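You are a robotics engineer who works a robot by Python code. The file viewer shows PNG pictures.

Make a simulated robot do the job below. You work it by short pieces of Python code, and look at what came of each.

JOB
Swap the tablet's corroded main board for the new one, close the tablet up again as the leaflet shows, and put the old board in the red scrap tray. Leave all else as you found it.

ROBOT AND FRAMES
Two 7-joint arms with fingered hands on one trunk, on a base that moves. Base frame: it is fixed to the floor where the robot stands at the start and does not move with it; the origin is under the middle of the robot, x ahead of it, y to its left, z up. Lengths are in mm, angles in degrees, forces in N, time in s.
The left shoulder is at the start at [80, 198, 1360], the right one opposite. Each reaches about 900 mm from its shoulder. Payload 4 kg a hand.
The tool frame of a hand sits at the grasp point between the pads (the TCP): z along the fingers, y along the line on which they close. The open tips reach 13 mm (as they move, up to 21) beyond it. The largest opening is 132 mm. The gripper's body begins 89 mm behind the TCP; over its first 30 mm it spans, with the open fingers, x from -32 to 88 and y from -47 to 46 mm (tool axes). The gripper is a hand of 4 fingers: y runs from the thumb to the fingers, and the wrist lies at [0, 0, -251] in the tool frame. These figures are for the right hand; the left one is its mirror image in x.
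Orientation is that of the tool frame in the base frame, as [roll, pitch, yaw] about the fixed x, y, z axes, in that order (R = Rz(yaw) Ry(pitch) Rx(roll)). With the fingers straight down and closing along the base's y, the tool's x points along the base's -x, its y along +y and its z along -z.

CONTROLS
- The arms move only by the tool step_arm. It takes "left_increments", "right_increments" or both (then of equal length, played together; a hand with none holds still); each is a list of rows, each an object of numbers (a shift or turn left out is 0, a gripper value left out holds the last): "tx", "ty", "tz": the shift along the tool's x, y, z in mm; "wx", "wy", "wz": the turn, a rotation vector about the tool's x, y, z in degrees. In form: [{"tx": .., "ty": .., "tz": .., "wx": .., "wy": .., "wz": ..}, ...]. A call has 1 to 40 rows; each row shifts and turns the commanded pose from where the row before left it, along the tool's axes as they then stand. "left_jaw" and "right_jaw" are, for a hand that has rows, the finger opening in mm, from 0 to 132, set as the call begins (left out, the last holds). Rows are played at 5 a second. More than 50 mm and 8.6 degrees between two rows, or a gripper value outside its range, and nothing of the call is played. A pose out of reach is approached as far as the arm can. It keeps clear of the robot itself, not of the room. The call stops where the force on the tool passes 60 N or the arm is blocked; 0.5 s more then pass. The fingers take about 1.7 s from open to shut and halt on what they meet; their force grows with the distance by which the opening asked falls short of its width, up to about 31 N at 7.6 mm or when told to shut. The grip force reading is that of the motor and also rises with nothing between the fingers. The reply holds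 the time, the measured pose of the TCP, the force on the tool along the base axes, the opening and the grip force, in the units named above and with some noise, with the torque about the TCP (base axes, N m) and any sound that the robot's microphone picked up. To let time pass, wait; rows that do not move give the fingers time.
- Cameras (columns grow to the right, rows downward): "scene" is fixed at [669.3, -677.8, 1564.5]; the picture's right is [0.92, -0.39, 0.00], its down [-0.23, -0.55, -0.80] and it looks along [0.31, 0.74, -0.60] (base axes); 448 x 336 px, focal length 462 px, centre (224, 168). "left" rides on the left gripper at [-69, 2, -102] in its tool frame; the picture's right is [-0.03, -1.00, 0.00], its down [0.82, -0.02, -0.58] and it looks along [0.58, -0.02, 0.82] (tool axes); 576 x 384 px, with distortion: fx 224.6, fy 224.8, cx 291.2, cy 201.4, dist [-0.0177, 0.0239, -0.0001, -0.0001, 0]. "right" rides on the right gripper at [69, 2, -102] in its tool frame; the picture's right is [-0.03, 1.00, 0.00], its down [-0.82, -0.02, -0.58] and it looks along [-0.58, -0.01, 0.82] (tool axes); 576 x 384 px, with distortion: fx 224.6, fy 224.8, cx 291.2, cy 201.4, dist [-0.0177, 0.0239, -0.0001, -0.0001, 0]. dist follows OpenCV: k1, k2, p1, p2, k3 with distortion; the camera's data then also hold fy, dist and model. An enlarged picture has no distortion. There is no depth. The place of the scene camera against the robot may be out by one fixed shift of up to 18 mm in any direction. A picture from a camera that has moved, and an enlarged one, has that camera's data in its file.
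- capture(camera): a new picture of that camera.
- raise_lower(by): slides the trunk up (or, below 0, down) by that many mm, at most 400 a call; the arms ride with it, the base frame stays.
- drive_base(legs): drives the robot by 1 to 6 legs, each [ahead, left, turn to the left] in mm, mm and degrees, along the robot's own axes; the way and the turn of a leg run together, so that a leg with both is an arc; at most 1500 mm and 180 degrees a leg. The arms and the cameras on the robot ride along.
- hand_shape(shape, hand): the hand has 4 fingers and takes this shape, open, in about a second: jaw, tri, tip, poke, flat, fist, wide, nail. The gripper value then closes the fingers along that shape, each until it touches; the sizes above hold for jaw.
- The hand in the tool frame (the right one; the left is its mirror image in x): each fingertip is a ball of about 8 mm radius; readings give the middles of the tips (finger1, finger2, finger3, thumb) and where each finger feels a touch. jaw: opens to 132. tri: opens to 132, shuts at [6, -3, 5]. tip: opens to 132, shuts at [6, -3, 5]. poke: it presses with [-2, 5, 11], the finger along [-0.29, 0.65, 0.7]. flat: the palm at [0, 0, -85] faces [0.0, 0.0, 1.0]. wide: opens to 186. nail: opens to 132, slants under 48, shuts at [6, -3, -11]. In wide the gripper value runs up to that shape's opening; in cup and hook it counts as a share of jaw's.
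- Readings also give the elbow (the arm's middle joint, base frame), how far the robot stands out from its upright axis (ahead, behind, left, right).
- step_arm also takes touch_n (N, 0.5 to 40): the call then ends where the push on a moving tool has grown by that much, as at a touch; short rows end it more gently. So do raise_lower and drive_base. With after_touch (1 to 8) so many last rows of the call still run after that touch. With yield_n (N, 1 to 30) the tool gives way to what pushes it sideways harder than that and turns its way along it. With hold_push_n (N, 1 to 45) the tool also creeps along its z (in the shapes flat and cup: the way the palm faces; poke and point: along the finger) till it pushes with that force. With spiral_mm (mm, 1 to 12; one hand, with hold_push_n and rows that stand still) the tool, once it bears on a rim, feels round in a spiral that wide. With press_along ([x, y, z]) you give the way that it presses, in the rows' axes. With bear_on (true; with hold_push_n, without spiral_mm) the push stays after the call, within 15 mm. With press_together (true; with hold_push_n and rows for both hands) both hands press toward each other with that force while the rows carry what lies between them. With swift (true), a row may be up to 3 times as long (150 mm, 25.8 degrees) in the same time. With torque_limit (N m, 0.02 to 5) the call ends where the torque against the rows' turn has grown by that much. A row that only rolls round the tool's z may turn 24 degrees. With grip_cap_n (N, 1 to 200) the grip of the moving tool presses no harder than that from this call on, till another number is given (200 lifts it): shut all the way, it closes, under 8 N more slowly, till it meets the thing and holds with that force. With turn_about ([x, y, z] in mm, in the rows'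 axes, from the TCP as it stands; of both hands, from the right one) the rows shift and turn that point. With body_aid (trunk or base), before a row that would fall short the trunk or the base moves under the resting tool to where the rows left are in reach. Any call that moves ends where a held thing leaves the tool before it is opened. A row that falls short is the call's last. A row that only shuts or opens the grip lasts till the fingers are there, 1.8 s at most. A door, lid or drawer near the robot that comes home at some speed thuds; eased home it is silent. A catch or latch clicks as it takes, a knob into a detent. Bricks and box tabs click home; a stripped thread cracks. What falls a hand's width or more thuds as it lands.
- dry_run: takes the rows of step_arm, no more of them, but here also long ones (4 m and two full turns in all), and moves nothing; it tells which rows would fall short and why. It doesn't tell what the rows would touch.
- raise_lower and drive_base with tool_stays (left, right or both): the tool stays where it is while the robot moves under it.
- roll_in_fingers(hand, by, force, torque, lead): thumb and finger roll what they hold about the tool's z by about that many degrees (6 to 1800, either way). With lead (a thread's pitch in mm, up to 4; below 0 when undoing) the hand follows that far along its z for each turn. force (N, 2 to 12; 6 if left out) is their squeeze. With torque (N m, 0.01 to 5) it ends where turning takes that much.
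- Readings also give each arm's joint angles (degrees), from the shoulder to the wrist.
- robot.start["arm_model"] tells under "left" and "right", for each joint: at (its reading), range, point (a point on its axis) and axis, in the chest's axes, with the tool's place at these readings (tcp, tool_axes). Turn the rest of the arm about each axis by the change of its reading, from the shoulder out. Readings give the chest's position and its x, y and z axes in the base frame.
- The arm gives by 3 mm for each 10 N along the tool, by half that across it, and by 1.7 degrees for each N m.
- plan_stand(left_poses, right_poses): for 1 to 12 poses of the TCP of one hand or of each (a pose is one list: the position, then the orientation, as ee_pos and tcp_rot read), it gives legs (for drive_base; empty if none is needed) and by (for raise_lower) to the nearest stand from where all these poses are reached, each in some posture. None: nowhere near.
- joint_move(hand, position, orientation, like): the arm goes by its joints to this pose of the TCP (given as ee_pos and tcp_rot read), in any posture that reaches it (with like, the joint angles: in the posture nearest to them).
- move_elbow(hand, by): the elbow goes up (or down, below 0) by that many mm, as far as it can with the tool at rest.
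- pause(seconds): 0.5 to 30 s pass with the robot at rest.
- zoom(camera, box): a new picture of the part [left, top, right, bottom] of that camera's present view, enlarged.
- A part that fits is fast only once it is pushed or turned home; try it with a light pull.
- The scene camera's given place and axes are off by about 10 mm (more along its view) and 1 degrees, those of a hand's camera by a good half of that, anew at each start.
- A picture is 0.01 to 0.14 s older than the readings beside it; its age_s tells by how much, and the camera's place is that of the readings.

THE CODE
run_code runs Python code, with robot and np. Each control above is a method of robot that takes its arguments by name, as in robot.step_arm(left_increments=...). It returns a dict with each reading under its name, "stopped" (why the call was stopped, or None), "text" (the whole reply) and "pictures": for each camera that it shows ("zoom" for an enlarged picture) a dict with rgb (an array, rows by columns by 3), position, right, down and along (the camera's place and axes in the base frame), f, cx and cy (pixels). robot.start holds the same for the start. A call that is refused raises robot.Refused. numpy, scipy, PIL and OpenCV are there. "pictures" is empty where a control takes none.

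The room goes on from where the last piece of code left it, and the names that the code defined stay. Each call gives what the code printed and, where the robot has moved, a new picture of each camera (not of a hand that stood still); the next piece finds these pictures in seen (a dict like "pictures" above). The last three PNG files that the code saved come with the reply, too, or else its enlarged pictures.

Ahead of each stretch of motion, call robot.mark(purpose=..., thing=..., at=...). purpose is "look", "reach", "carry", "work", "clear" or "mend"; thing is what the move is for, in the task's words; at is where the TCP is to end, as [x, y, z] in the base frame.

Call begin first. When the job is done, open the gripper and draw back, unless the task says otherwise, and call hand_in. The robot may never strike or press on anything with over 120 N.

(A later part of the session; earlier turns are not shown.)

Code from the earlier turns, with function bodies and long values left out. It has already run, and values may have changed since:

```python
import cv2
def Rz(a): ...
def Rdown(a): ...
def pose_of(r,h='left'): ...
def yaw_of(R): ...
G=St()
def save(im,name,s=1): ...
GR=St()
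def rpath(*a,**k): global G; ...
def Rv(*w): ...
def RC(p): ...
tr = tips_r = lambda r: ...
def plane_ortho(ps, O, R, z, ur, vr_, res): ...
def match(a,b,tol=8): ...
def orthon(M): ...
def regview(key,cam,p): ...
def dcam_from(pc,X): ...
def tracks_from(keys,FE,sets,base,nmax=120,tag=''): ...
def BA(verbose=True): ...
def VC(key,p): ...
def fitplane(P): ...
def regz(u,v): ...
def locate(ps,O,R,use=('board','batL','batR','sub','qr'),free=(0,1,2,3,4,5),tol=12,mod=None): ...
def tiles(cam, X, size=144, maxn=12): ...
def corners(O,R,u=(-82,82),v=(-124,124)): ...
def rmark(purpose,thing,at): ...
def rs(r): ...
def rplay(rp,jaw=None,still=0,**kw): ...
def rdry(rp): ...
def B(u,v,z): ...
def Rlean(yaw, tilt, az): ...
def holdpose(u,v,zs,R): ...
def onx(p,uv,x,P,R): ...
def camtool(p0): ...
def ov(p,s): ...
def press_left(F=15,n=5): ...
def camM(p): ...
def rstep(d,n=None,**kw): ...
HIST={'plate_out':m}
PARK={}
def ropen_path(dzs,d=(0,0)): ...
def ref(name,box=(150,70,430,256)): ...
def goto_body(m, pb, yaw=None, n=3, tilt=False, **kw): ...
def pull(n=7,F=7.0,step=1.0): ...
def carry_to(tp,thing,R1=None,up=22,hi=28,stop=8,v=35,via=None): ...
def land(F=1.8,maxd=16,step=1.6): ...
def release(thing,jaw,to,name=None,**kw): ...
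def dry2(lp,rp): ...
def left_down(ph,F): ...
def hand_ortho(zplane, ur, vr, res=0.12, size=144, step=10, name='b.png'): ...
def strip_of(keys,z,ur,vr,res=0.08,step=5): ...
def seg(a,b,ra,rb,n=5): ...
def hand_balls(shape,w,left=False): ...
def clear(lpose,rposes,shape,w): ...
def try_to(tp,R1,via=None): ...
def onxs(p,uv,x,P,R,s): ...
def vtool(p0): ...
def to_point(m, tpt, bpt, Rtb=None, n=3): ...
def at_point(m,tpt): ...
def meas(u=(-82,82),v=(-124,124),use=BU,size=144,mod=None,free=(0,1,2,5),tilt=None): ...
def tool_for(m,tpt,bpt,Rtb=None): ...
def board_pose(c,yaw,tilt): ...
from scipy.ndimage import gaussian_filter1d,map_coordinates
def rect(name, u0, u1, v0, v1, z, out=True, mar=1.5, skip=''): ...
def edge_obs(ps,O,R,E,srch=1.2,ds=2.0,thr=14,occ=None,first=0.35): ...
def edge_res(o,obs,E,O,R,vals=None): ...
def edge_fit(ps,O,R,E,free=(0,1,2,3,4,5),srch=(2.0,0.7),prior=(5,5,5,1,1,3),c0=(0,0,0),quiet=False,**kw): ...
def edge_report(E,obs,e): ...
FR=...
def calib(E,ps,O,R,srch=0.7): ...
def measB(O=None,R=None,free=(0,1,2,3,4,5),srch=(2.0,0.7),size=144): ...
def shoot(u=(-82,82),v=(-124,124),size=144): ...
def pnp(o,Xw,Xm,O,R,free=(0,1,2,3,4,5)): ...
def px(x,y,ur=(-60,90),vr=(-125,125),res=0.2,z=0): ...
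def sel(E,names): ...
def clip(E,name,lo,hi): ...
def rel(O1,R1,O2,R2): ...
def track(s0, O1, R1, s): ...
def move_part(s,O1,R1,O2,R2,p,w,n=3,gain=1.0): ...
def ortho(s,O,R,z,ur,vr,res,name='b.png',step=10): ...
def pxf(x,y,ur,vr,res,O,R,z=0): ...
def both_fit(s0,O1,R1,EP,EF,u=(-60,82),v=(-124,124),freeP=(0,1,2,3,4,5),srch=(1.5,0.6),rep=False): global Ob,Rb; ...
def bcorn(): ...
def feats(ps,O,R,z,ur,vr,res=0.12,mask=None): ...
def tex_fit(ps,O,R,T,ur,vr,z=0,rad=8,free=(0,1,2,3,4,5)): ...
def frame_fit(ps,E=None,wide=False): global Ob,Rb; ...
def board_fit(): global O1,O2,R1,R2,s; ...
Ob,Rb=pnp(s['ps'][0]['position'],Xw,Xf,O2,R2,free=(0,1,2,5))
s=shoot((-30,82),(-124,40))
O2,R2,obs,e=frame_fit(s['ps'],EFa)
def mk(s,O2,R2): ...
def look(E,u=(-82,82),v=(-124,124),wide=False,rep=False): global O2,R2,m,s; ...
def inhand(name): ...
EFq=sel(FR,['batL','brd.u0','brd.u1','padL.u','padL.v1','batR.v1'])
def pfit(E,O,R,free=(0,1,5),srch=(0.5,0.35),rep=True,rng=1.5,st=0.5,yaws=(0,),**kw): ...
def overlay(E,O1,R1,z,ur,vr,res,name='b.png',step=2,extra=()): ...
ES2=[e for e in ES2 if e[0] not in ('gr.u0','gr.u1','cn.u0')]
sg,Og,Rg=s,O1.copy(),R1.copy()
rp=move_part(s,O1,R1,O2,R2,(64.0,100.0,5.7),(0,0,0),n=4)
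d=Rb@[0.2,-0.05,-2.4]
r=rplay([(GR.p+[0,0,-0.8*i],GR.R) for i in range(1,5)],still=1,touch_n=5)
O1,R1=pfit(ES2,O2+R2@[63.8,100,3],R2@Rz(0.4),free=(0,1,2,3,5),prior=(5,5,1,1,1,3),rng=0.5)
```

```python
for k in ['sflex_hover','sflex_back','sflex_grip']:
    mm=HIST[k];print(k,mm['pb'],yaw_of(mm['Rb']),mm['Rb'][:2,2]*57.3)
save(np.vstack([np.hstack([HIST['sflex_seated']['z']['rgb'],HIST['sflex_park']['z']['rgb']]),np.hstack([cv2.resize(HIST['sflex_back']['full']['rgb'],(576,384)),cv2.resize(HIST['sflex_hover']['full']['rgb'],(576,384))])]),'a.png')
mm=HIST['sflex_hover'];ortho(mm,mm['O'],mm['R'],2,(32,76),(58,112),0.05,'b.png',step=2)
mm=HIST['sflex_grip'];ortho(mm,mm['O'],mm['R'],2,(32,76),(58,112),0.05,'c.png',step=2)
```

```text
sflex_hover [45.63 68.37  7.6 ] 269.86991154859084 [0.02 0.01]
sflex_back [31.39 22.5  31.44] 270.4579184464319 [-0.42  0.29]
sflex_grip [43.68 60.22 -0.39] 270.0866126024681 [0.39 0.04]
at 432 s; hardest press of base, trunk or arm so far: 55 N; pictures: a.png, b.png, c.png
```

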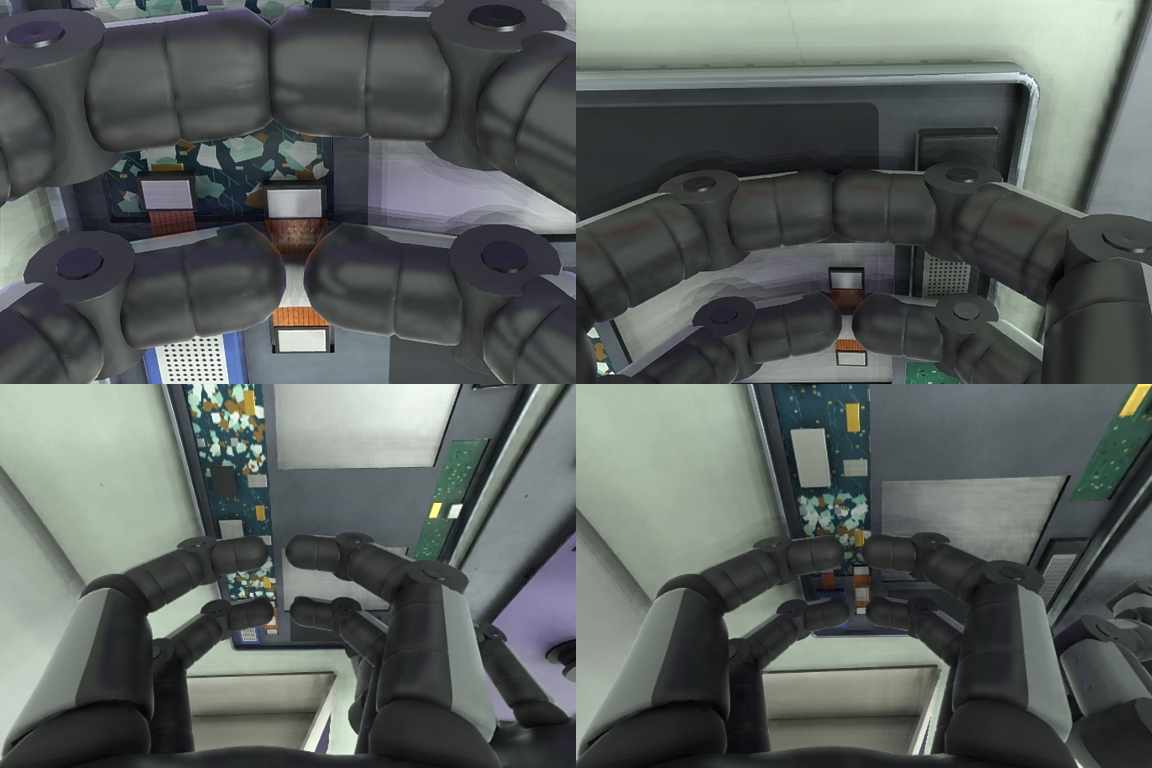

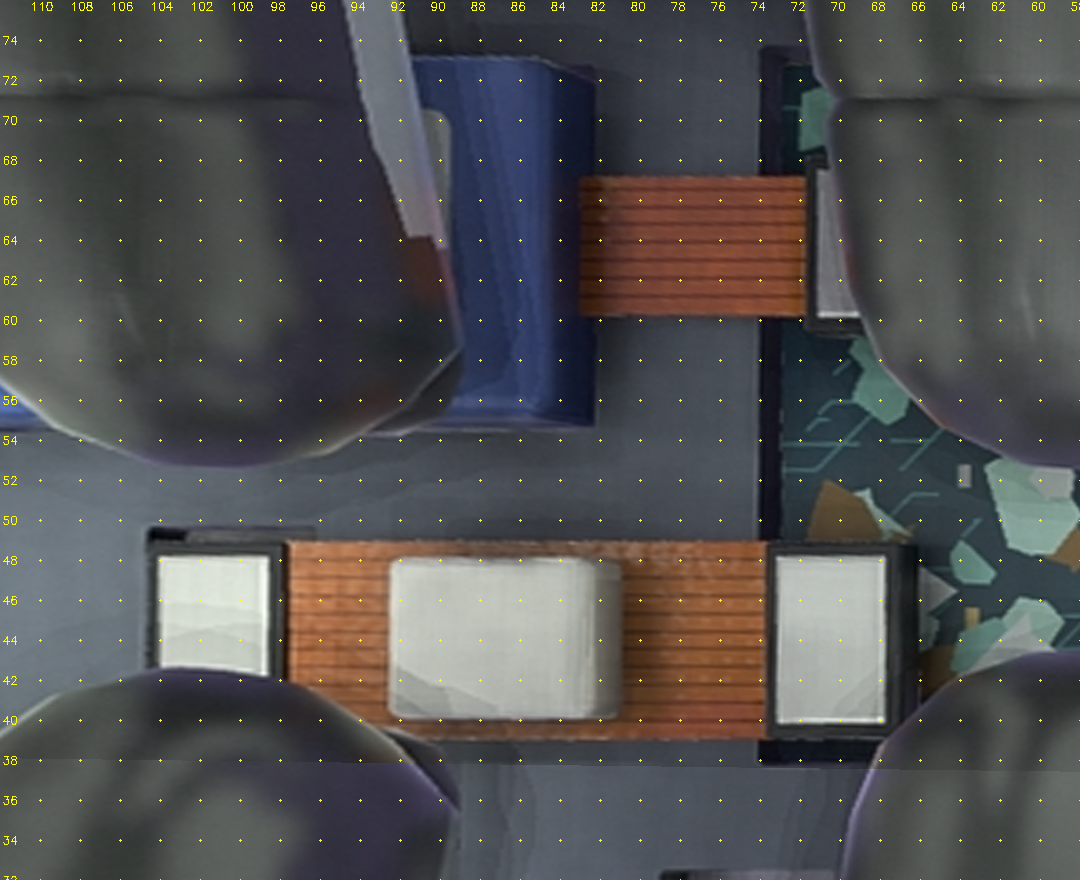

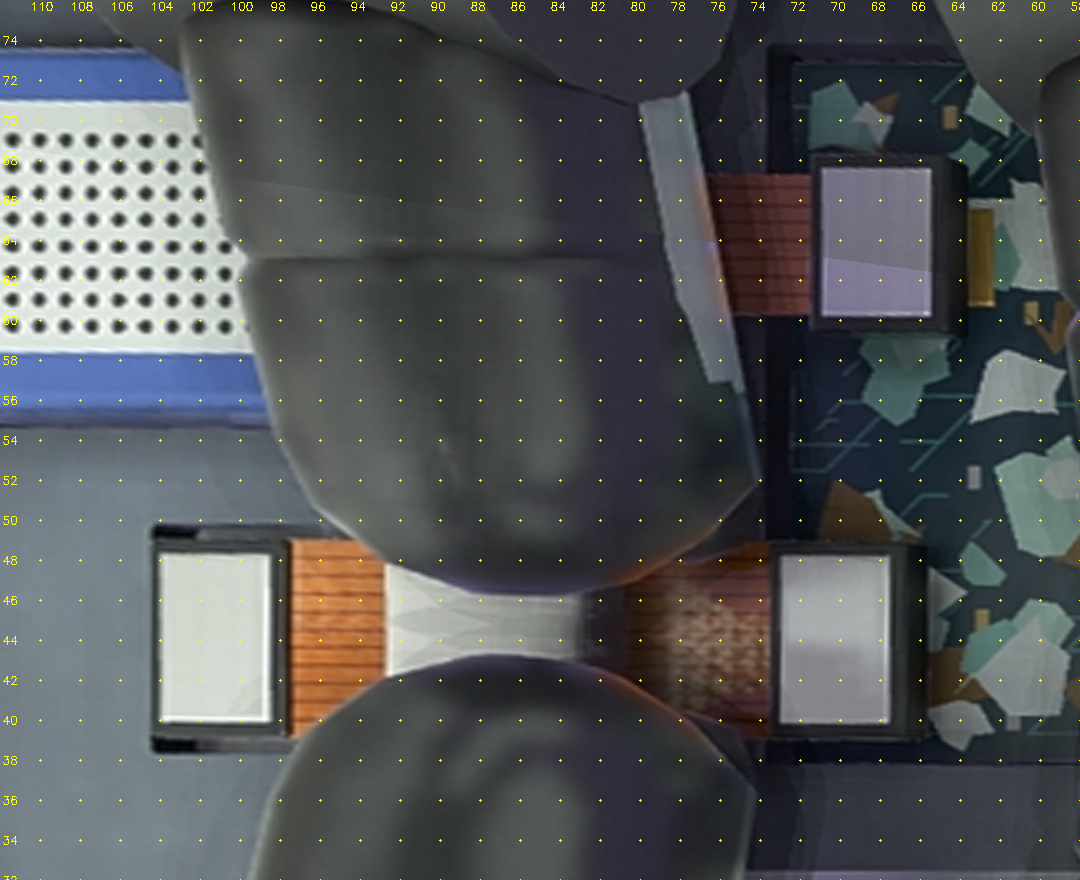

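```python
p0=GR.p.copy();rmark('clear','blue speaker',p0+[0,-10,25])
r=rplay([(p0+d,GR.R) for d in ([0,0,0],[0,0,0.2],[0,0,0.8],[0,0,3],[0,0,8])],jaw=7)
Rf=Rb@Rdown(270)
tp=B(-38.6,-51.3-25.8,-1.5)
rmark('reach','short flex cable',tp)
mid=B(10,10,42)
rp=rpath([GR.p+[-8,-14,16],mid],R1=Rf,v=32,rnd=15,rot=(0,1.0));r=rplay(rp)
r=robot.hand_shape(shape='nail',hand='right');G.last=r
rp=[(GR.p+(tp+[0,0,11]-GR.p)*np.array([a,a,b]),GR.R) for a,b in [(0.08,0),(0.22,0.02),(0.38,0.06),(0.54,0.14),(0.7,0.26),(0.84,0.42),(0.94,0.6),(1,0.78),(1,0.92),(1,1)]]
r=rplay(rp,jaw=9,still=1);print(r['right_fingertips'])
EFb=sel(FR,['batR.u','batR.v0','padR.v0','padR.v1','padR.u1','padR.u0','brd.u0','brd.v0','qr.u0'])
m=look(EFb,(-82,82),(-124,-10),wide=True,rep=True)
save(s['full'],'a.png',2)
ortho(s,O2,R2,1.0,(-56,-20),(-80,-24),0.05,step=2)
```

```text
t 434.0 | R [1102.94 -134.23  871.5 ] err [0.28 0.65 0.6 ] rerr [ 0.07 -0.13  0.27] F [-0.6  -0.66 -0.6 ] T [-0.    0.03  0.  ] w 7.6 gf 0.1 | LF [ 0.41 -0.01  1.1 ] | touch None
t 436.2 | R [1050.14 -240.07  887.8 ] err [-0.69 -0.66  0.82] rerr [-0.    0.    0.18] F [-0.88 -0.17  0.3 ] T [ 0.02 -0.01  0.02] w 7.6 gf 0.0 | LF [0.04 0.51 0.5 ] | touch None
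t 439.9 | R [1004.21 -327.47  854.2 ] err [ 1.65 -0.78 -0.28] rerr [-0.    0.    0.08] F [ 0.22  0.04 -0.7 ] T [0. 0. 0.] w 10.2 gf 0.1 | LF [ 0.73 -0.72  1.  ] | touch None
[[17.8, 11.9, -10.7], [-17.4, 11.7, -10.7], [-17.4, -12.2, -11.5], [18.0, -14.0, -10.9]]
frame n 118 inl 99 med 0.016 [1041.02 -249.6   846.58] [0.11 0.13 0.16]
batR.u0:+0.32(12) batR.u1:+0.02(12) batR.v0:+0.01(9) brd.u0:-0.05(11) brd.v0:+0.17(6) padR.u0:-0.01(9) padR.u1:-0.01(13) padR.v0:-0.01(36) padR.v1:+0.09(6) qr.u0:+0.01(4)
tool in body [-35.4  -78.07   7.72] yaw 270.25 [ 0.2  -0.16]
at 440 s; hardest press of base, trunk or arm so far: 55 N; pictures: scene, right, a.png, b.png
```

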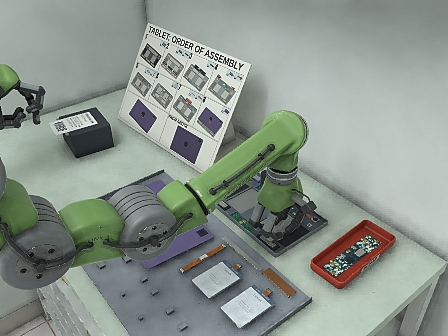

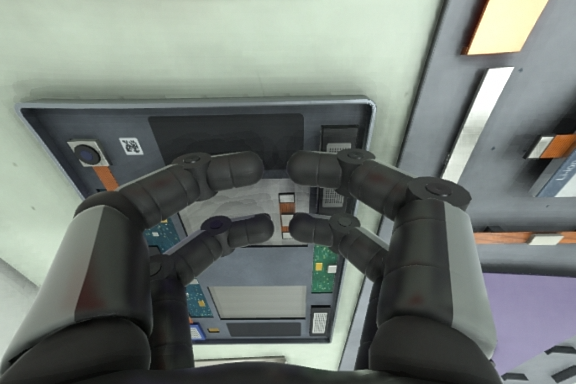

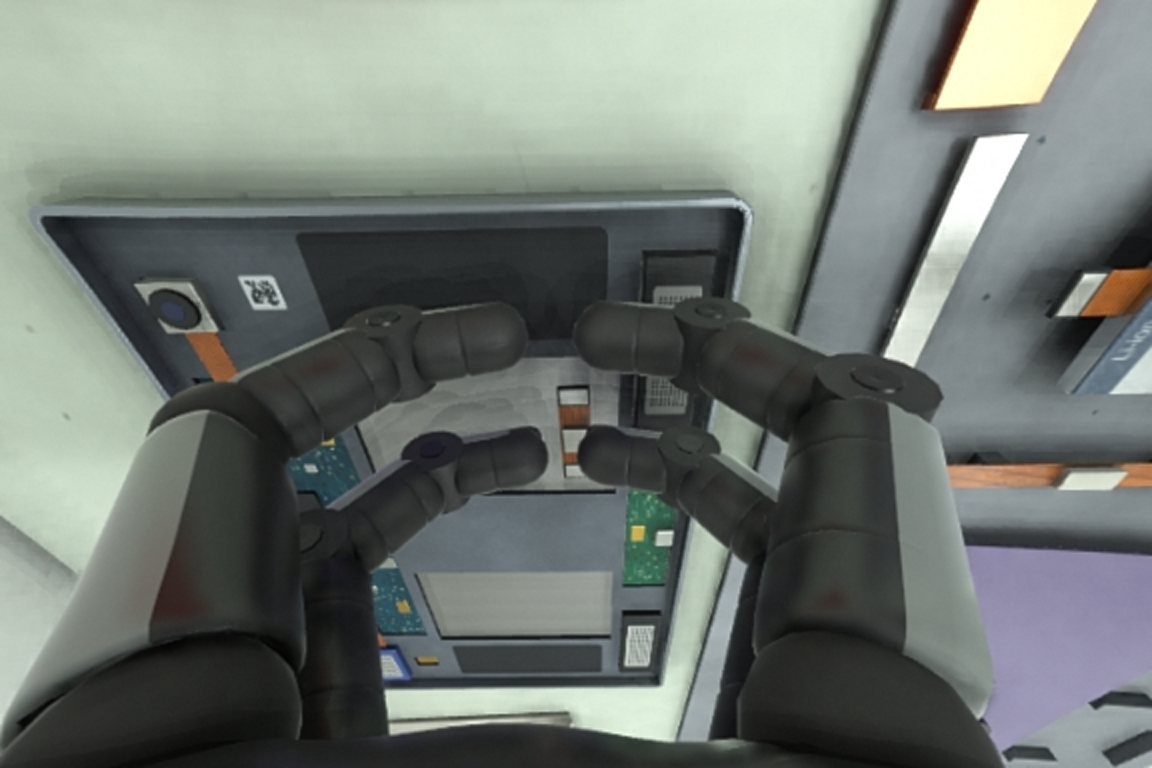

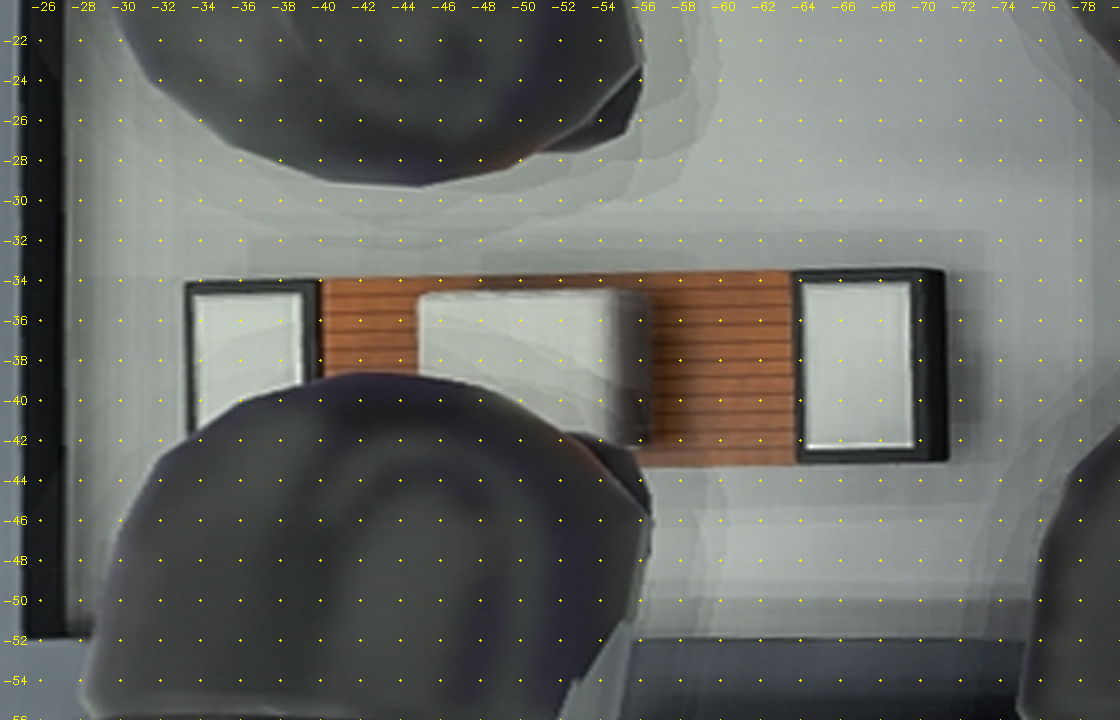

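```python
def fitframe(ps,O0,R0,E,starts=None,rep=True):
    best=None
    starts=starts or [(a,b,c) for a in (-1.3,0,1.3) for b in (-1.3,0,1.3) for c in (-1,0,1)]
    for d in starts:
        try: O,R,obs,e=edge_fit(ps,O0+np.array(d,float),R0,E,srch=(1.1,0.6),free=(0,1,2,5),quiet=True)
        except Exception: continue
        n=(abs(e)<0.1).sum()
        if best is None or n>best[0]: best=(n,O,R,obs,e)
    n,O,R,obs,e=best;O,R,obs,e=edge_fit(ps,O,R,E,srch=(0.6,),prior=(5,5,5,.3,.3,3),quiet=True);print('inl',(abs(e)<0.1).sum(),len(e))
    if rep: edge_report(E,obs,e)
    return O,R
s_now,O2n,R2n=s,O2,R2
for k in ['sflex_hover','sflex_grip','sflex_back']:
    mm=HIST[k];mm['Oe'],mm['Re']=fitframe(mm['ps'],mm['O'],mm['R'],sel(FR,['batL','brd.u0','brd.u1','brd.v1','padL.u','padL.v1','batR.v1']));print(k,mm['Re'].T@(mm['P']-mm['Oe']))
print(PARK['sflex'][0],pose_of(HIST['sflex_park']['r'],'right')[0],pose_of(HIST['sflex_seated']['r'],'right')[0])
def colprof(mm,O,R,u,v0,v1,z):
    vs=np.arange(v0,v1,0.04);out=[]
    im,M=plane_ortho(mm['ps'],O,R,z,(u-1,u+1),(v0,v1),0.04);pr=im.astype(float).mean(0);g=np.linalg.norm(gaussian_filter1d(pr,1.6,axis=0,order=1),axis=1)
    k=[i for i in range(2,len(g)-2) if g[i]>=g[i-1] and g[i]>g[i+1] and g[i]>2.5];o=R.T@(mm['ps'][0]['position']-O)
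    print('cam',o,[(round(v1-(i+.5)*0.04,2),int(g[i])) for i in k])
for k in ['sflex_hover','sflex_grip','sflex_back']:
    mm=HIST[k];colprof(mm,mm['Oe'],mm['Re'],45,62,110,0)
colprof(s,O2,R2,-36.5,-75,-28,0)
```

```text
inl 169 180
batL.u0:-0.00(23) batL.u1:+0.06(16) batL.v0:-0.00(41) batL.v1:+0.01(17) brd.u0:-0.02(32) brd.u1:-0.01(31) brd.v1:-0.01(14) padL.u1:+0.01(2) padL.v1:-0.01(4)
sflex_hover [45.54 68.44  7.47]
inl 177 213
batL.u0:+0.01(26) batL.u1:+0.05(23) batL.v0:-0.01(41) batL.v1:+0.05(17) brd.u0:-0.02(35) brd.u1:-0.00(37) brd.v1:+0.00(13) padL.u0:+0.17(1) padL.u1:-0.02(11) padL.v1:-0.02(9)
sflex_grip [43.66 60.66 -0.87]
inl 192 231
batL.u0:-0.13(7) batL.u1:-0.05(27) batL.v0:+0.37(5) batL.v1:-0.09(13) batR.v1:+0.01(41) brd.u0:+0.02(66) brd.u1:+0.01(53) brd.v1:-0.35(2) padL.u0:-0.42(2) padL.u1:-0.01(13) padL.v1:-0.15(2)
sflex_back [31.35 22.32 32.68]
[ 998.09 -315.5   844.2 ] [ 998.09 -315.5   844.2 ] [1076.41 -172.64  844.7 ]
cam [ 38.13   2.62 111.56] [(106.66, 3), (106.22, 12), (105.58, 27), (100.42, 9), (100.1, 40), (99.7, 6), (99.34, 12), (99.02, 24), (98.58, 4), (93.98, 22), (93.54, 3), (85.02, 2), (84.46, 3), (84.02, 4), (83.62, 12), (82.98, 2), (82.18, 6), (74.98, 14), (74.34, 32), (69.54, 2), (69.22, 6), (68.9, 35), (68.58, 4), (68.18, 6), (67.18, 11), (66.22, 5), (65.18, 3), (64.82, 7), (64.14, 5), (63.86, 2), (62.86, 6), (62.38, 3)]
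cam [ 36.67  -5.28 103.18] [(106.26, 19), (105.86, 27), (100.62, 14), (100.3, 38), (99.86, 8), (99.5, 11), (99.18, 27), (98.7, 5), (94.82, 3), (94.46, 20), (94.06, 4), (85.62, 2), (84.78, 5), (84.58, 5), (84.1, 3), (80.26, 4), (80.1, 3), (79.02, 2), (78.26, 3), (77.9, 2), (76.98, 4), (76.54, 2), (75.7, 2), (75.42, 3), (75.06, 12), (74.5, 26), (74.14, 3), (69.34, 12), (69.06, 40), (68.7, 6), (68.34, 3), (68.1, 3), (67.1, 12), (66.1, 6), (65.1, 2), (64.7, 7), (64.02, 5), (62.7, 4), (62.54, 4), (62.22, 3)]
cam [ 26.13 -44.2  136.45] [(107.34, 9), (106.86, 17), (106.26, 4), (101.9, 7), (101.3, 20), (100.62, 7), (100.1, 14), (99.62, 6), (96.02, 4), (95.46, 20), (95.02, 7), (92.82, 3), (92.5, 3), (92.18, 3), (91.9, 3), (91.62, 3), (91.3, 4), (91.02, 4), (90.78, 3), (64.98, 11), (64.46, 6), (64.02, 2), (62.98, 8)]
cam [ -43.06 -144.25  111.61] [(-31.86, 3), (-32.22, 24), (-32.7, 29), (-37.66, 6), (-38.14, 32), (-38.82, 11), (-39.22, 18), (-39.58, 4), (-44.02, 24), (-44.34, 5), (-53.34, 5), (-53.7, 8), (-54.1, 7), (-62.58, 3), (-62.86, 14), (-63.46, 26), (-68.54, 6), (-68.82, 37), (-69.18, 4), (-69.54, 6), (-70.38, 3), (-70.7, 17), (-71.18, 2), (-71.54, 3), (-72.54, 3)]
at 440 s; hardest press of base, trunk or arm so far: 55 N; pictures: none, as the robot has not moved
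```

```python
mm=HIST['sflex_grip'];Os=mm['Oe']+mm['Re']@[44,86,3.3]
EX=[('n.v0',1,-17.85,-3,3,-2.05,-1),('n.v1',1,-12.45,-3,3,-2.05,-1),('n.u0',0,-4.2,-17,-13.3,-2.05,-1),('n.u1',0,4.2,-17,-13.3,-2.05,-1),
    ('f.v0',1,12.9,-3,3,-1.7,-1),('f.v1',1,17.85,-3,3,-1.7,-1),('f.u0',0,-4.2,13.7,17.2,-1.7,-1),('f.u1',0,4.2,13.7,17.2,-1.7,-1),('f.v00',1,11.9,-3,3,-1.9,-1),('b.v1',1,5.3,-2,2,0,-1)]
EX=calib(EX,mm['ps'],Os,mm['Re'],srch=0.4)
O1,R1=pfit(EX,O2+R2@[-38.4,-51.1,2.15],R2@Rz(1),rng=0.5)
overlay(EX,O1,R1,1.0,(-56,-20),(-80,-24),0.05)
pp=R2.T@(O1-O2);Rp=R2.T@R1;Rtb=Rz(yaw_of(Rp))@Rdown(270)
tb=pp+Rp@[-0.25,-25.4,0];tb[2]=-0.6
tp=to_point(m,[0,0,0],tb,Rtb,n=1)[0];d=tp[0]-GR.p;print(tb,d)
rp=[(GR.p+[d[0]*a,d[1]*a,d[2]*b],tp[1]) for a,b in [(0.5,0.05),(0.9,0.25),(1,0.55),(1,0.8),(1,1)]]
r=rplay(rp,still=1);print(r['right_fingertips'])
m=look(EFb,(-82,82),(-124,-10))
O1,R1=pfit(EX,O2+R2@pp,R2@Rp,rng=0.5);print('tool in part',R1.T@(s['P']-O1))
overlay(EX,O1,R1,1.0,(-56,-20),(-80,-24),0.05,'a.png')
```

```text
n.v0 -17.85->-17.85 sd 0.01; n.v1 -12.45->-12.45 sd 0.02; n.u0 -4.20->-4.24 sd 0.01; n.u1 4.20->4.17 sd 0.01; f.v0 12.90->12.65 sd 0.01; f.v1 17.85->18.11 sd 0.03; f.u0 -4.20->-4.30 sd 0.01; f.u1 4.20->4.09 sd 0.01; f.v00 11.90->11.75 sd 0.02; b.v1 5.30->5.25 sd 0.15; 
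part inl [np.int64(44), np.int64(44), np.int64(44), np.int64(41), np.int64(41), np.int64(33), np.int64(33), np.int64(27)] of 55
n.v0:+0.11(8) n.v1:+0.09(8) n.u0:+0.03(5) n.u1:-0.03(5) f.v0:-0.03(5) f.v1:-0.10(8) f.u1:-0.00(5) f.v00:-0.03(7) b.v1:-0.02(4)
part in body [-38.48 -51.21   2.15] rot [-0.    0.    1.02]
[-38.28 -76.61  -0.6 ] [-2.91  1.46 -8.31]
t 442.0 | R [1000.92 -325.11  844.4 ] err [ 1.27  0.12 -1.77] rerr [-0.05 -0.19  0.31] F [-0.6   0.06 -0.2 ] T [-0.04 -0.02  0.01] w 9.5 gf 0.0 | LF [ 0.19 -0.05 -0.1 ] | touch None
[[17.8, 11.9, -10.7], [-17.4, 11.7, -10.7], [-17.7, -13.4, -11.3], [18.8, -13.2, -10.6]]
frame n 125 inl 110 med 0.031 [1040.58 -249.35  846.21] [0.01 0.22 0.13]
tool in body [-39.03 -75.88  -1.06] yaw 271.07 [ 0.16 -0.02]
part inl [np.int64(53), np.int64(52), np.int64(52), np.int64(47), np.int64(47), np.int64(46), np.int64(46), np.int64(45)] of 66
n.v0:+0.10(8) n.v1:+0.09(8) n.u0:+0.03(5) n.u1:-0.03(5) f.v0:-0.02(8) f.v1:-0.05(8) f.u0:+0.03(5) f.u1:-0.03(5) f.v00:-0.04(8) b.v1:+0.02(6)
part in body [-38.57 -51.21   2.15] rot [-0.    0.    1.04]
tool in part [ -0.91 -24.66  -3.21]
at 442 s; hardest press of base, trunk or arm so far: 55 N; pictures: scene, right, b.png, a.png
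```

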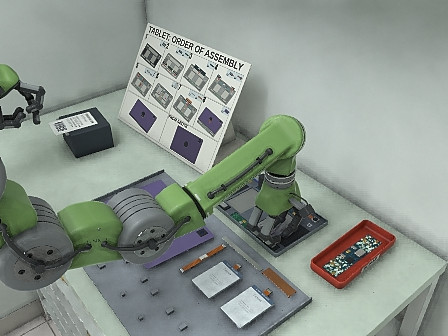

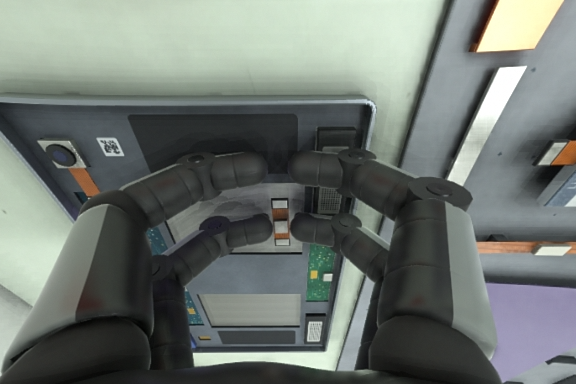

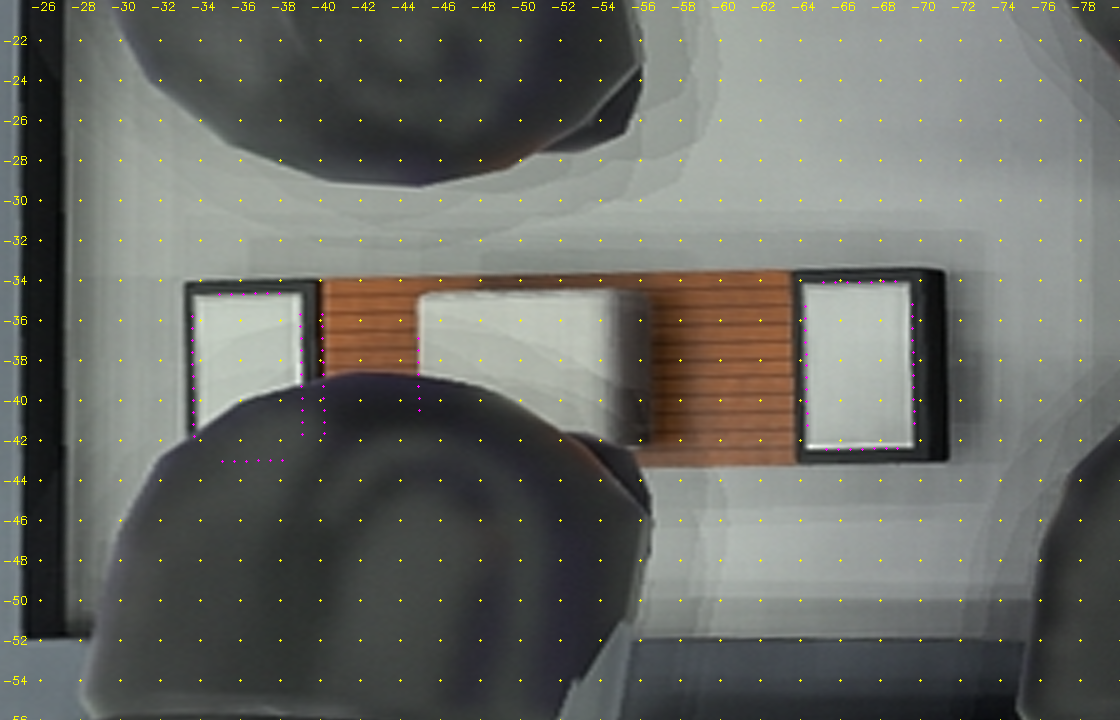

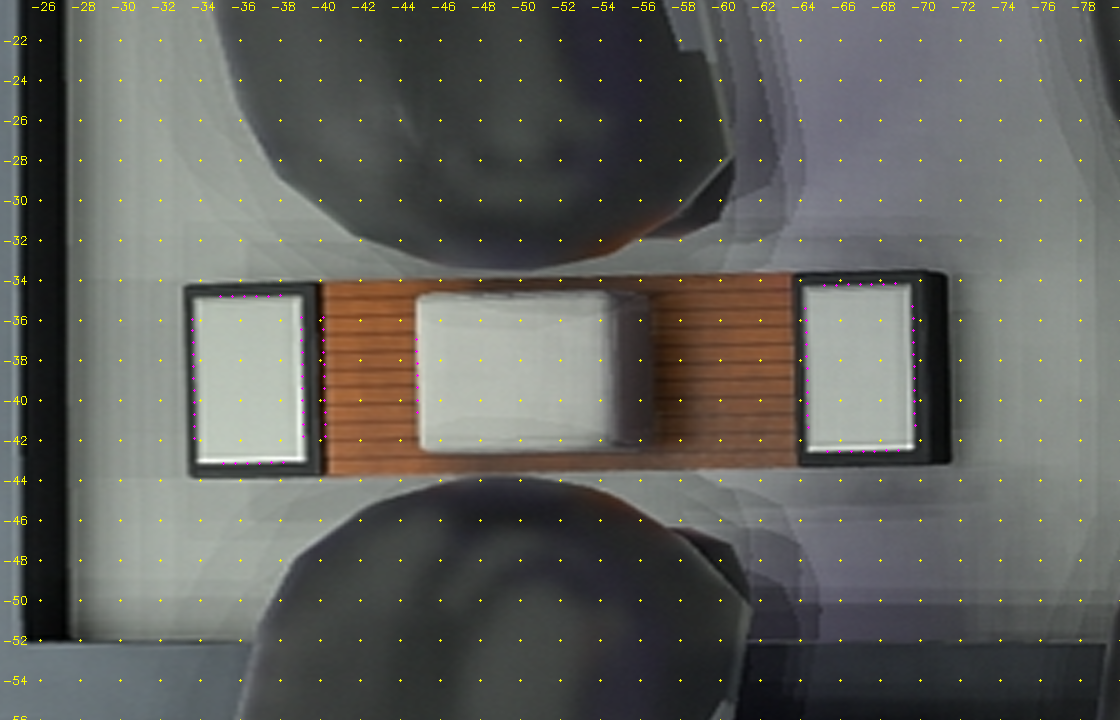

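```python
pp=R2.T@(O1-O2);Rp=R2.T@R1
r=rplay([(GR.p+Rb@[0.3,-0.6,-0.9],GR.R)],still=1)
r=rplay([],jaw=0,still=6,grip_cap_n=8);print(r['right_fingertips'])
m=look(EFb,(-82,82),(-124,-10))
O1,R1=pfit(EX,O2+R2@pp,R2@Rp,rng=1.0,yaws=(-1.5,0,1.5));print('tool in part',R1.T@(s['P']-O1))
overlay(EX,O1,R1,1.0,(-56,-20),(-80,-24),0.05,'a.png')
```

```text
t 442.5 | R [1001.1  -323.71  844.6 ] err [ 1.15  2.13 -0.67] rerr [ 0.05 -0.19  0.31] F [-0.41 -0.72  0.6 ] T [ 0.   -0.02  0.03] w 9.5 gf 0.1 | LF [ 0.29 -0.08  0.9 ] | touch None
t 444.1 | R [1001.17 -323.83  844.6 ] err [ 1.22  2.   -0.67] rerr [-0.05 -0.19  0.31] F [-0.04  0.06 -0.17] T [-0.02 -0.04  0.01] w 0.1 gf 8.2 | LF [-0.12  0.08  0.18] | touch None
[[18.0, 5.7, -11.4], [-17.5, 5.7, -11.6], [-17.9, -7.1, -11.0], [17.7, -5.1, -11.0]]
frame n 112 inl 95 med 0.026 [1040.32 -249.61  845.55] [-0.01 -0.18  0.1 ]
tool in body [-38.4  -76.88  -0.45] yaw 271.11 [-0.32  0.02]
part inl [np.int64(51), np.int64(51), np.int64(43), np.int64(43), np.int64(42), np.int64(42), np.int64(42), np.int64(40)] of 54
n.v0:-0.09(8) n.v1:-0.01(8) n.u0:-0.01(5) n.u1:-0.00(5) f.v0:+0.04(5) f.v1:+0.02(8) f.u0:+0.02(4) f.u1:-0.01(5) f.v00:+0.03(4) b.v1:+0.08(2)
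part in body [-38.51 -50.72   2.15] rot [-0.    0.    1.04]
tool in part [ -0.36 -26.15  -2.59]
at 444 s; hardest press of base, trunk or arm so far: 55 N; pictures: scene, right, a.png
```

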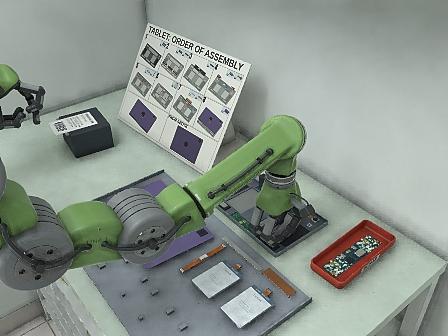

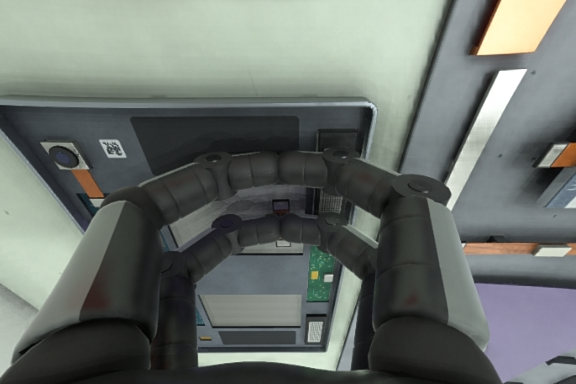

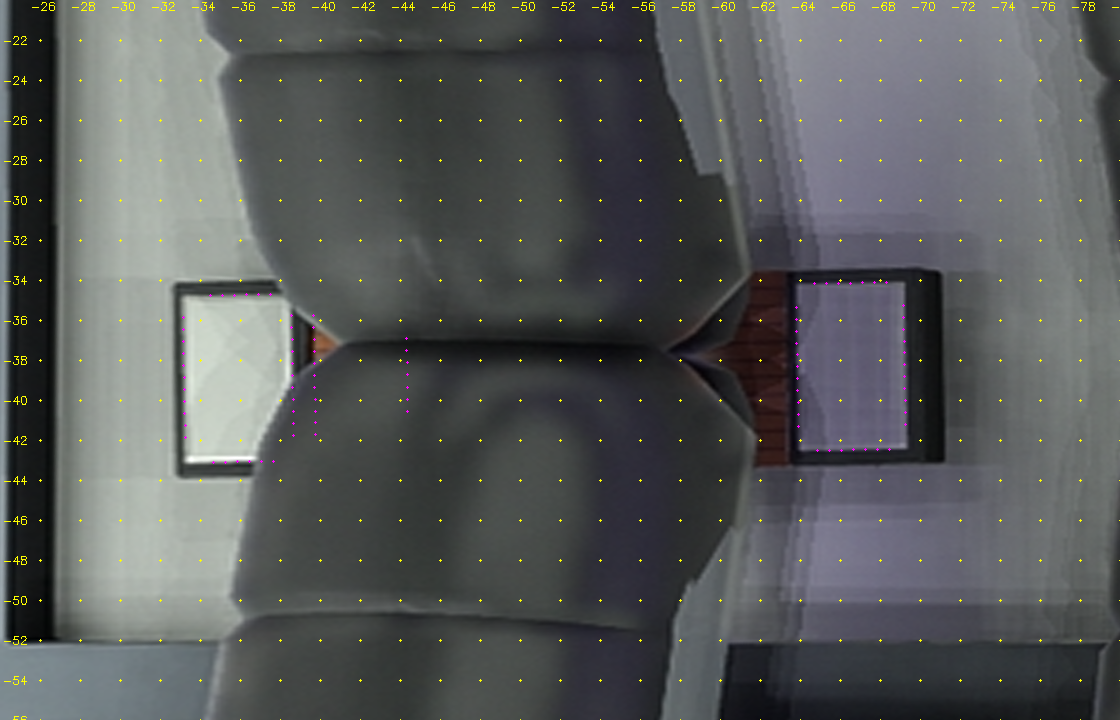

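```python
rmark('mend','short flex cable',GR.p+[0,0,-1.6])
r=rplay([(GR.p+Rb@[-0.1,0.5*a,-1.7*a],GR.R) for a in (0,0,0,0.4,0.8,1)],jaw=9,still=1);print(r['right_fingertips'])
EFb2=sel(FR,['batR.u','batR.v','padR.v0','padR.u1','padR.u0','batL','padL.u','padL.v1','qr.u0','brd.u0'])
m=look(EFb2,(-82,82),(-124,124),rep=True)
O1,R1=pfit(EX,O2+R2@pp,R2@Rp,rng=0.5);print('tool in part',R1.T@(s['P']-O1))
overlay(EX,O1,R1,1.0,(-56,-20),(-80,-24),0.05,'a.png')
```

```text
t 446.3 | R [1001.85 -322.15  844.8 ] err [2.   3.18 1.23] rerr [-0.05 -0.19  0.31] F [-0.37  0.52  1.6 ] T [ 0.02 -0.01  0.  ] w 9.0 gf 0.1 | LF [ 0.41 -0.01  0.4 ] | touch [[18.1, 17.2, -4.2], [-18.5, 18.0, -4.3], None, None]
[[17.9, 13.4, -10.8], [-18.2, 12.2, -11.4], [-17.9, -12.3, -10.4], [18.1, -12.6, -10.9]]
frame n 372 inl 311 med 0.041 [1039.94 -249.66  845.71] [ 0.07 -0.07  0.21]
batL.u0:-0.01(27) batL.u1:+0.04(27) batL.v0:-0.04(39) batL.v1:-0.01(41) batR.u0:+0.10(15) batR.u1:+0.03(12) batR.v0:+0.10(12) batR.v1:+0.11(26) brd.u0:-0.04(50) padL.u0:-0.08(13) padL.u1:+0.03(13) padL.v1:+0.01(36) padR.u0:-0.00(8) padR.u1:-0.01(13) padR.v0:-0.02(36) qr.u0:-0.01(4)
tool in body [-38.79 -75.79  -1.53] yaw 271.08 [-0.11 -0.03]
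part inl [np.int64(62), np.int64(62), np.int64(61), np.int64(61), np.int64(61), np.int64(61), np.int64(35), np.int64(28)] of 62
n.v0:+0.05(8) n.v1:+0.02(8) n.u0:-0.05(5) n.u1:+0.05(5) f.v0:+0.01(8) f.v1:-0.04(8) f.u0:-0.01(5) f.u1:+0.05(1) f.v00:-0.05(8) b.v1:+0.01(6)
part in body [-39.26 -51.04   2.15] rot [-0.    0.    1.08]
tool in part [  0.01 -24.76  -3.68]
at 446 s; hardest press of base, trunk or arm so far: 55 N; pictures: scene, right, a.png
```

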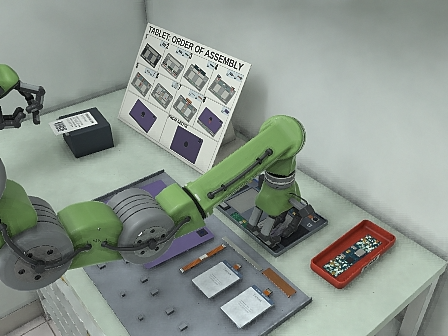

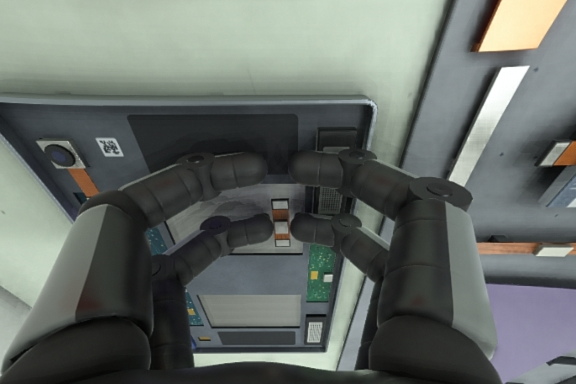

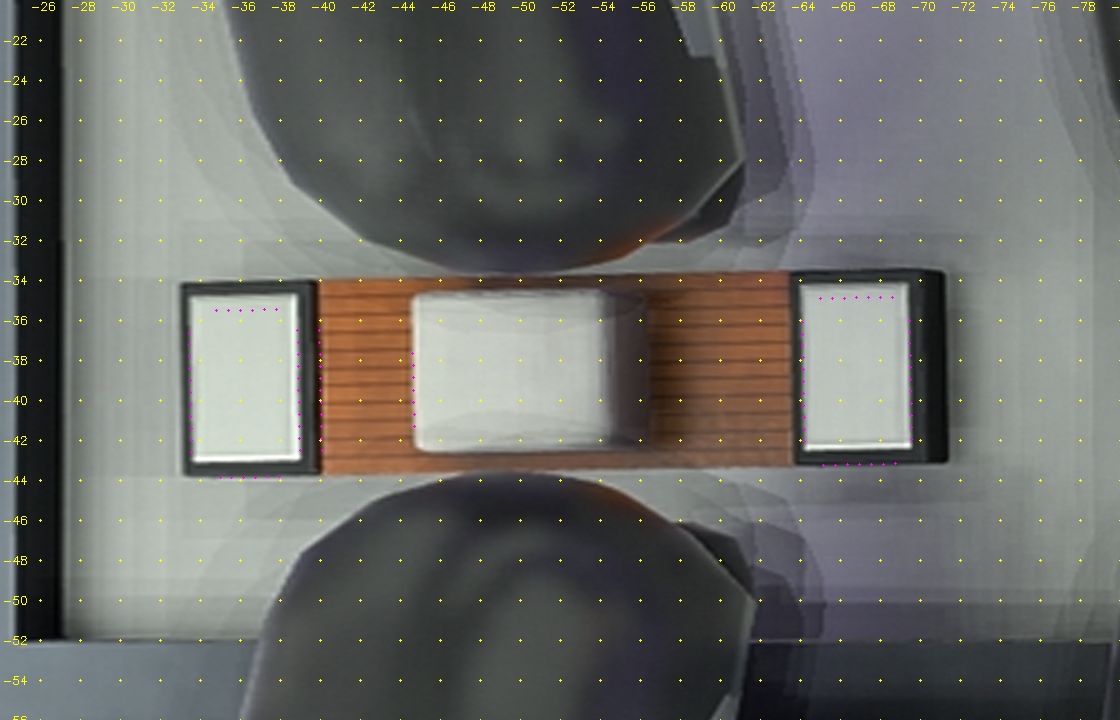

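```python
r=rplay([(GR.p+Rb@[0,-0.5,-0.5],GR.R)],jaw=0,still=6,grip_cap_n=8);print(r['right_fingertips'])
m=look(EFb2,(-82,82),(-124,124))
EX=[e for e in EX if not e[0].startswith('x')]+[('x.n.u0o',0,-4.95,-17.5,-12.8,-2.2,-1),('x.n.u1o',0,4.9,-17.5,-12.8,-2.2,1),('x.f.u0o',0,-5.0,13,17.8,-1.9,-1),('x.f.u1o',0,4.85,13,17.8,-1.9,1)]
O1,R1=pfit(EX,O2+R2@pp,R2@Rp,rng=1.0,yaws=(-1.5,0,1.5));print('tool in part',R1.T@(s['P']-O1))
overlay(EX,O1,R1,1.0,(-56,-20),(-80,-24),0.05,'a.png')
```

```text
t 448.1 | R [1000.33 -324.63  843.  ] err [ 0.48  1.2  -0.07] rerr [ 0.05 -0.19  0.31] F [0.01 0.11 0.83] T [-0.    0.03  0.  ] w 0.0 gf 8.0 | LF [0.02 0.08 0.3 ] | touch None
[[18.0, 5.3, -11.7], [-17.9, 5.2, -12.0], [-17.8, -6.3, -10.8], [18.1, -5.8, -11.7]]
frame n 351 inl 281 med 0.036 [1039.7  -249.06  845.83] [ 0.1  -0.02  0.12]
tool in body [-39.18 -76.35  -2.99] yaw 271.07 [-0.09 -0.02]
part inl [np.int64(31), np.int64(23), np.int64(21), np.int64(19), np.int64(19), np.int64(19), np.int64(19), np.int64(15)] of 46
n.v0:+0.01(5) n.v1:+0.06(5) n.u0:+0.28(1) n.u1:-0.03(3) f.v0:+0.03(7) f.v1:-0.08(8) f.u0:-0.11(1) f.u1:-0.01(5) f.v00:-0.05(4) b.v1:-0.17(1) x.n.u0o:+0.14(3) x.n.u1o:+0.55(1) x.f.u0o:+0.11(2)
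part in body [-39.93 -50.99   2.15] rot [-0.   -0.    0.78]
tool in part [  0.4  -25.36  -5.14]
at 448 s; hardest press of base, trunk or arm so far: 55 N; pictures: scene, right, a.png
```

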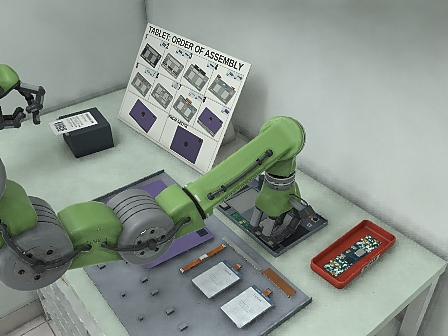

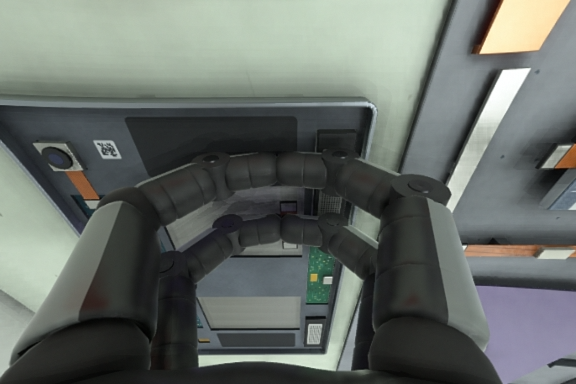

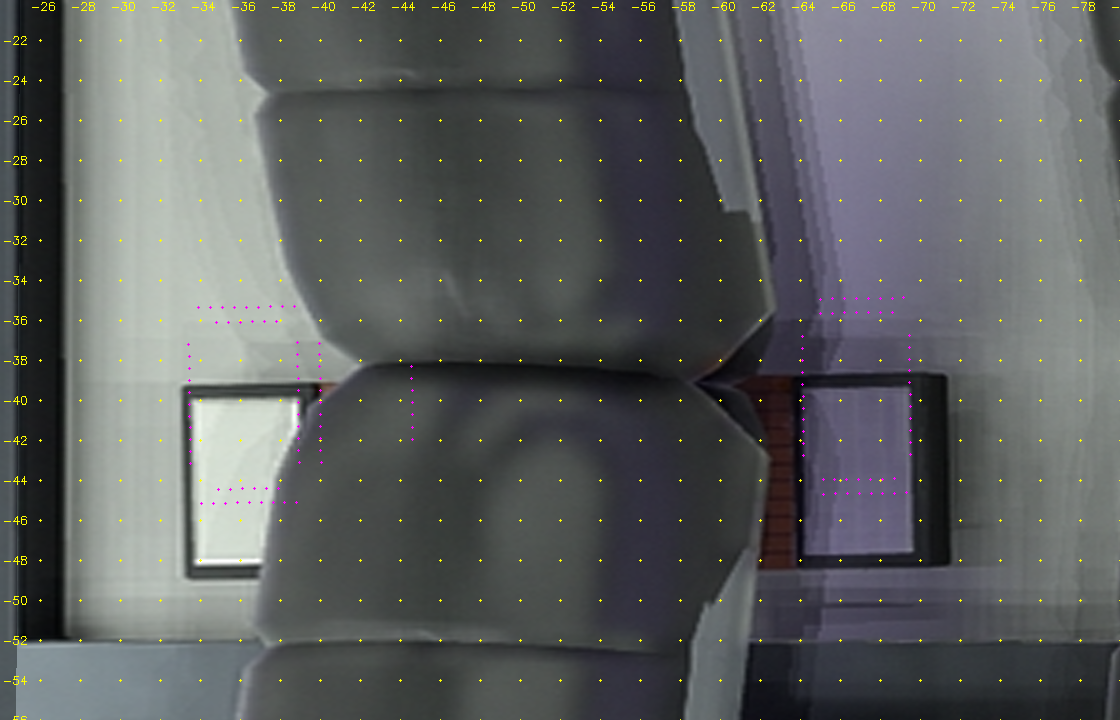

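```python
piv=s['Rt']@np.array([-18,0,-3.]);Ra=Rb@Rv(-2,0,0)@Rb.T
p1=GR.p+piv-Ra@piv+[0,0,-0.6];R1c=Ra@GR.R
rmark('mend','short flex cable',p1+Rb@[16,0,0])
rp=[(p1,R1c)]+[(p1+Rb@[a,0,0],R1c) for a in (1.5,4.5,8,11.5,14.5,16)]
r=rplay(rp,still=1);print(r['right_fingertips'])
m=look(EFb2,(-82,82),(-124,124))
ortho(s,O2,R2,1.0,(-56,-10),(-80,-24),0.06,'a.png',step=2)
```

```text
t 449.8 | R [1017.19 -324.43  843.5 ] err [1.34 1.46 0.4 ] rerr [ 0.24 -0.12  0.32] F [0.37 0.21 0.6 ] T [0.02 0.06 0.02] w 0.0 gf 8.6 | LF [0.63 0.03 0.1 ] | touch None
[[18.0, 5.3, -11.7], [-17.9, 5.2, -12.0], [-17.8, -6.3, -10.8], [18.1, -5.8, -11.7]]
frame n 363 inl 310 med 0.043 [1039.75 -248.59  844.56] [-0.05  0.02  0.18]
tool in body [-22.77 -76.24  -2.3 ] yaw 271.09 [-0.07 -1.71]
at 450 s; hardest press of base, trunk or arm so far: 55 N; pictures: scene, right, a.png
```

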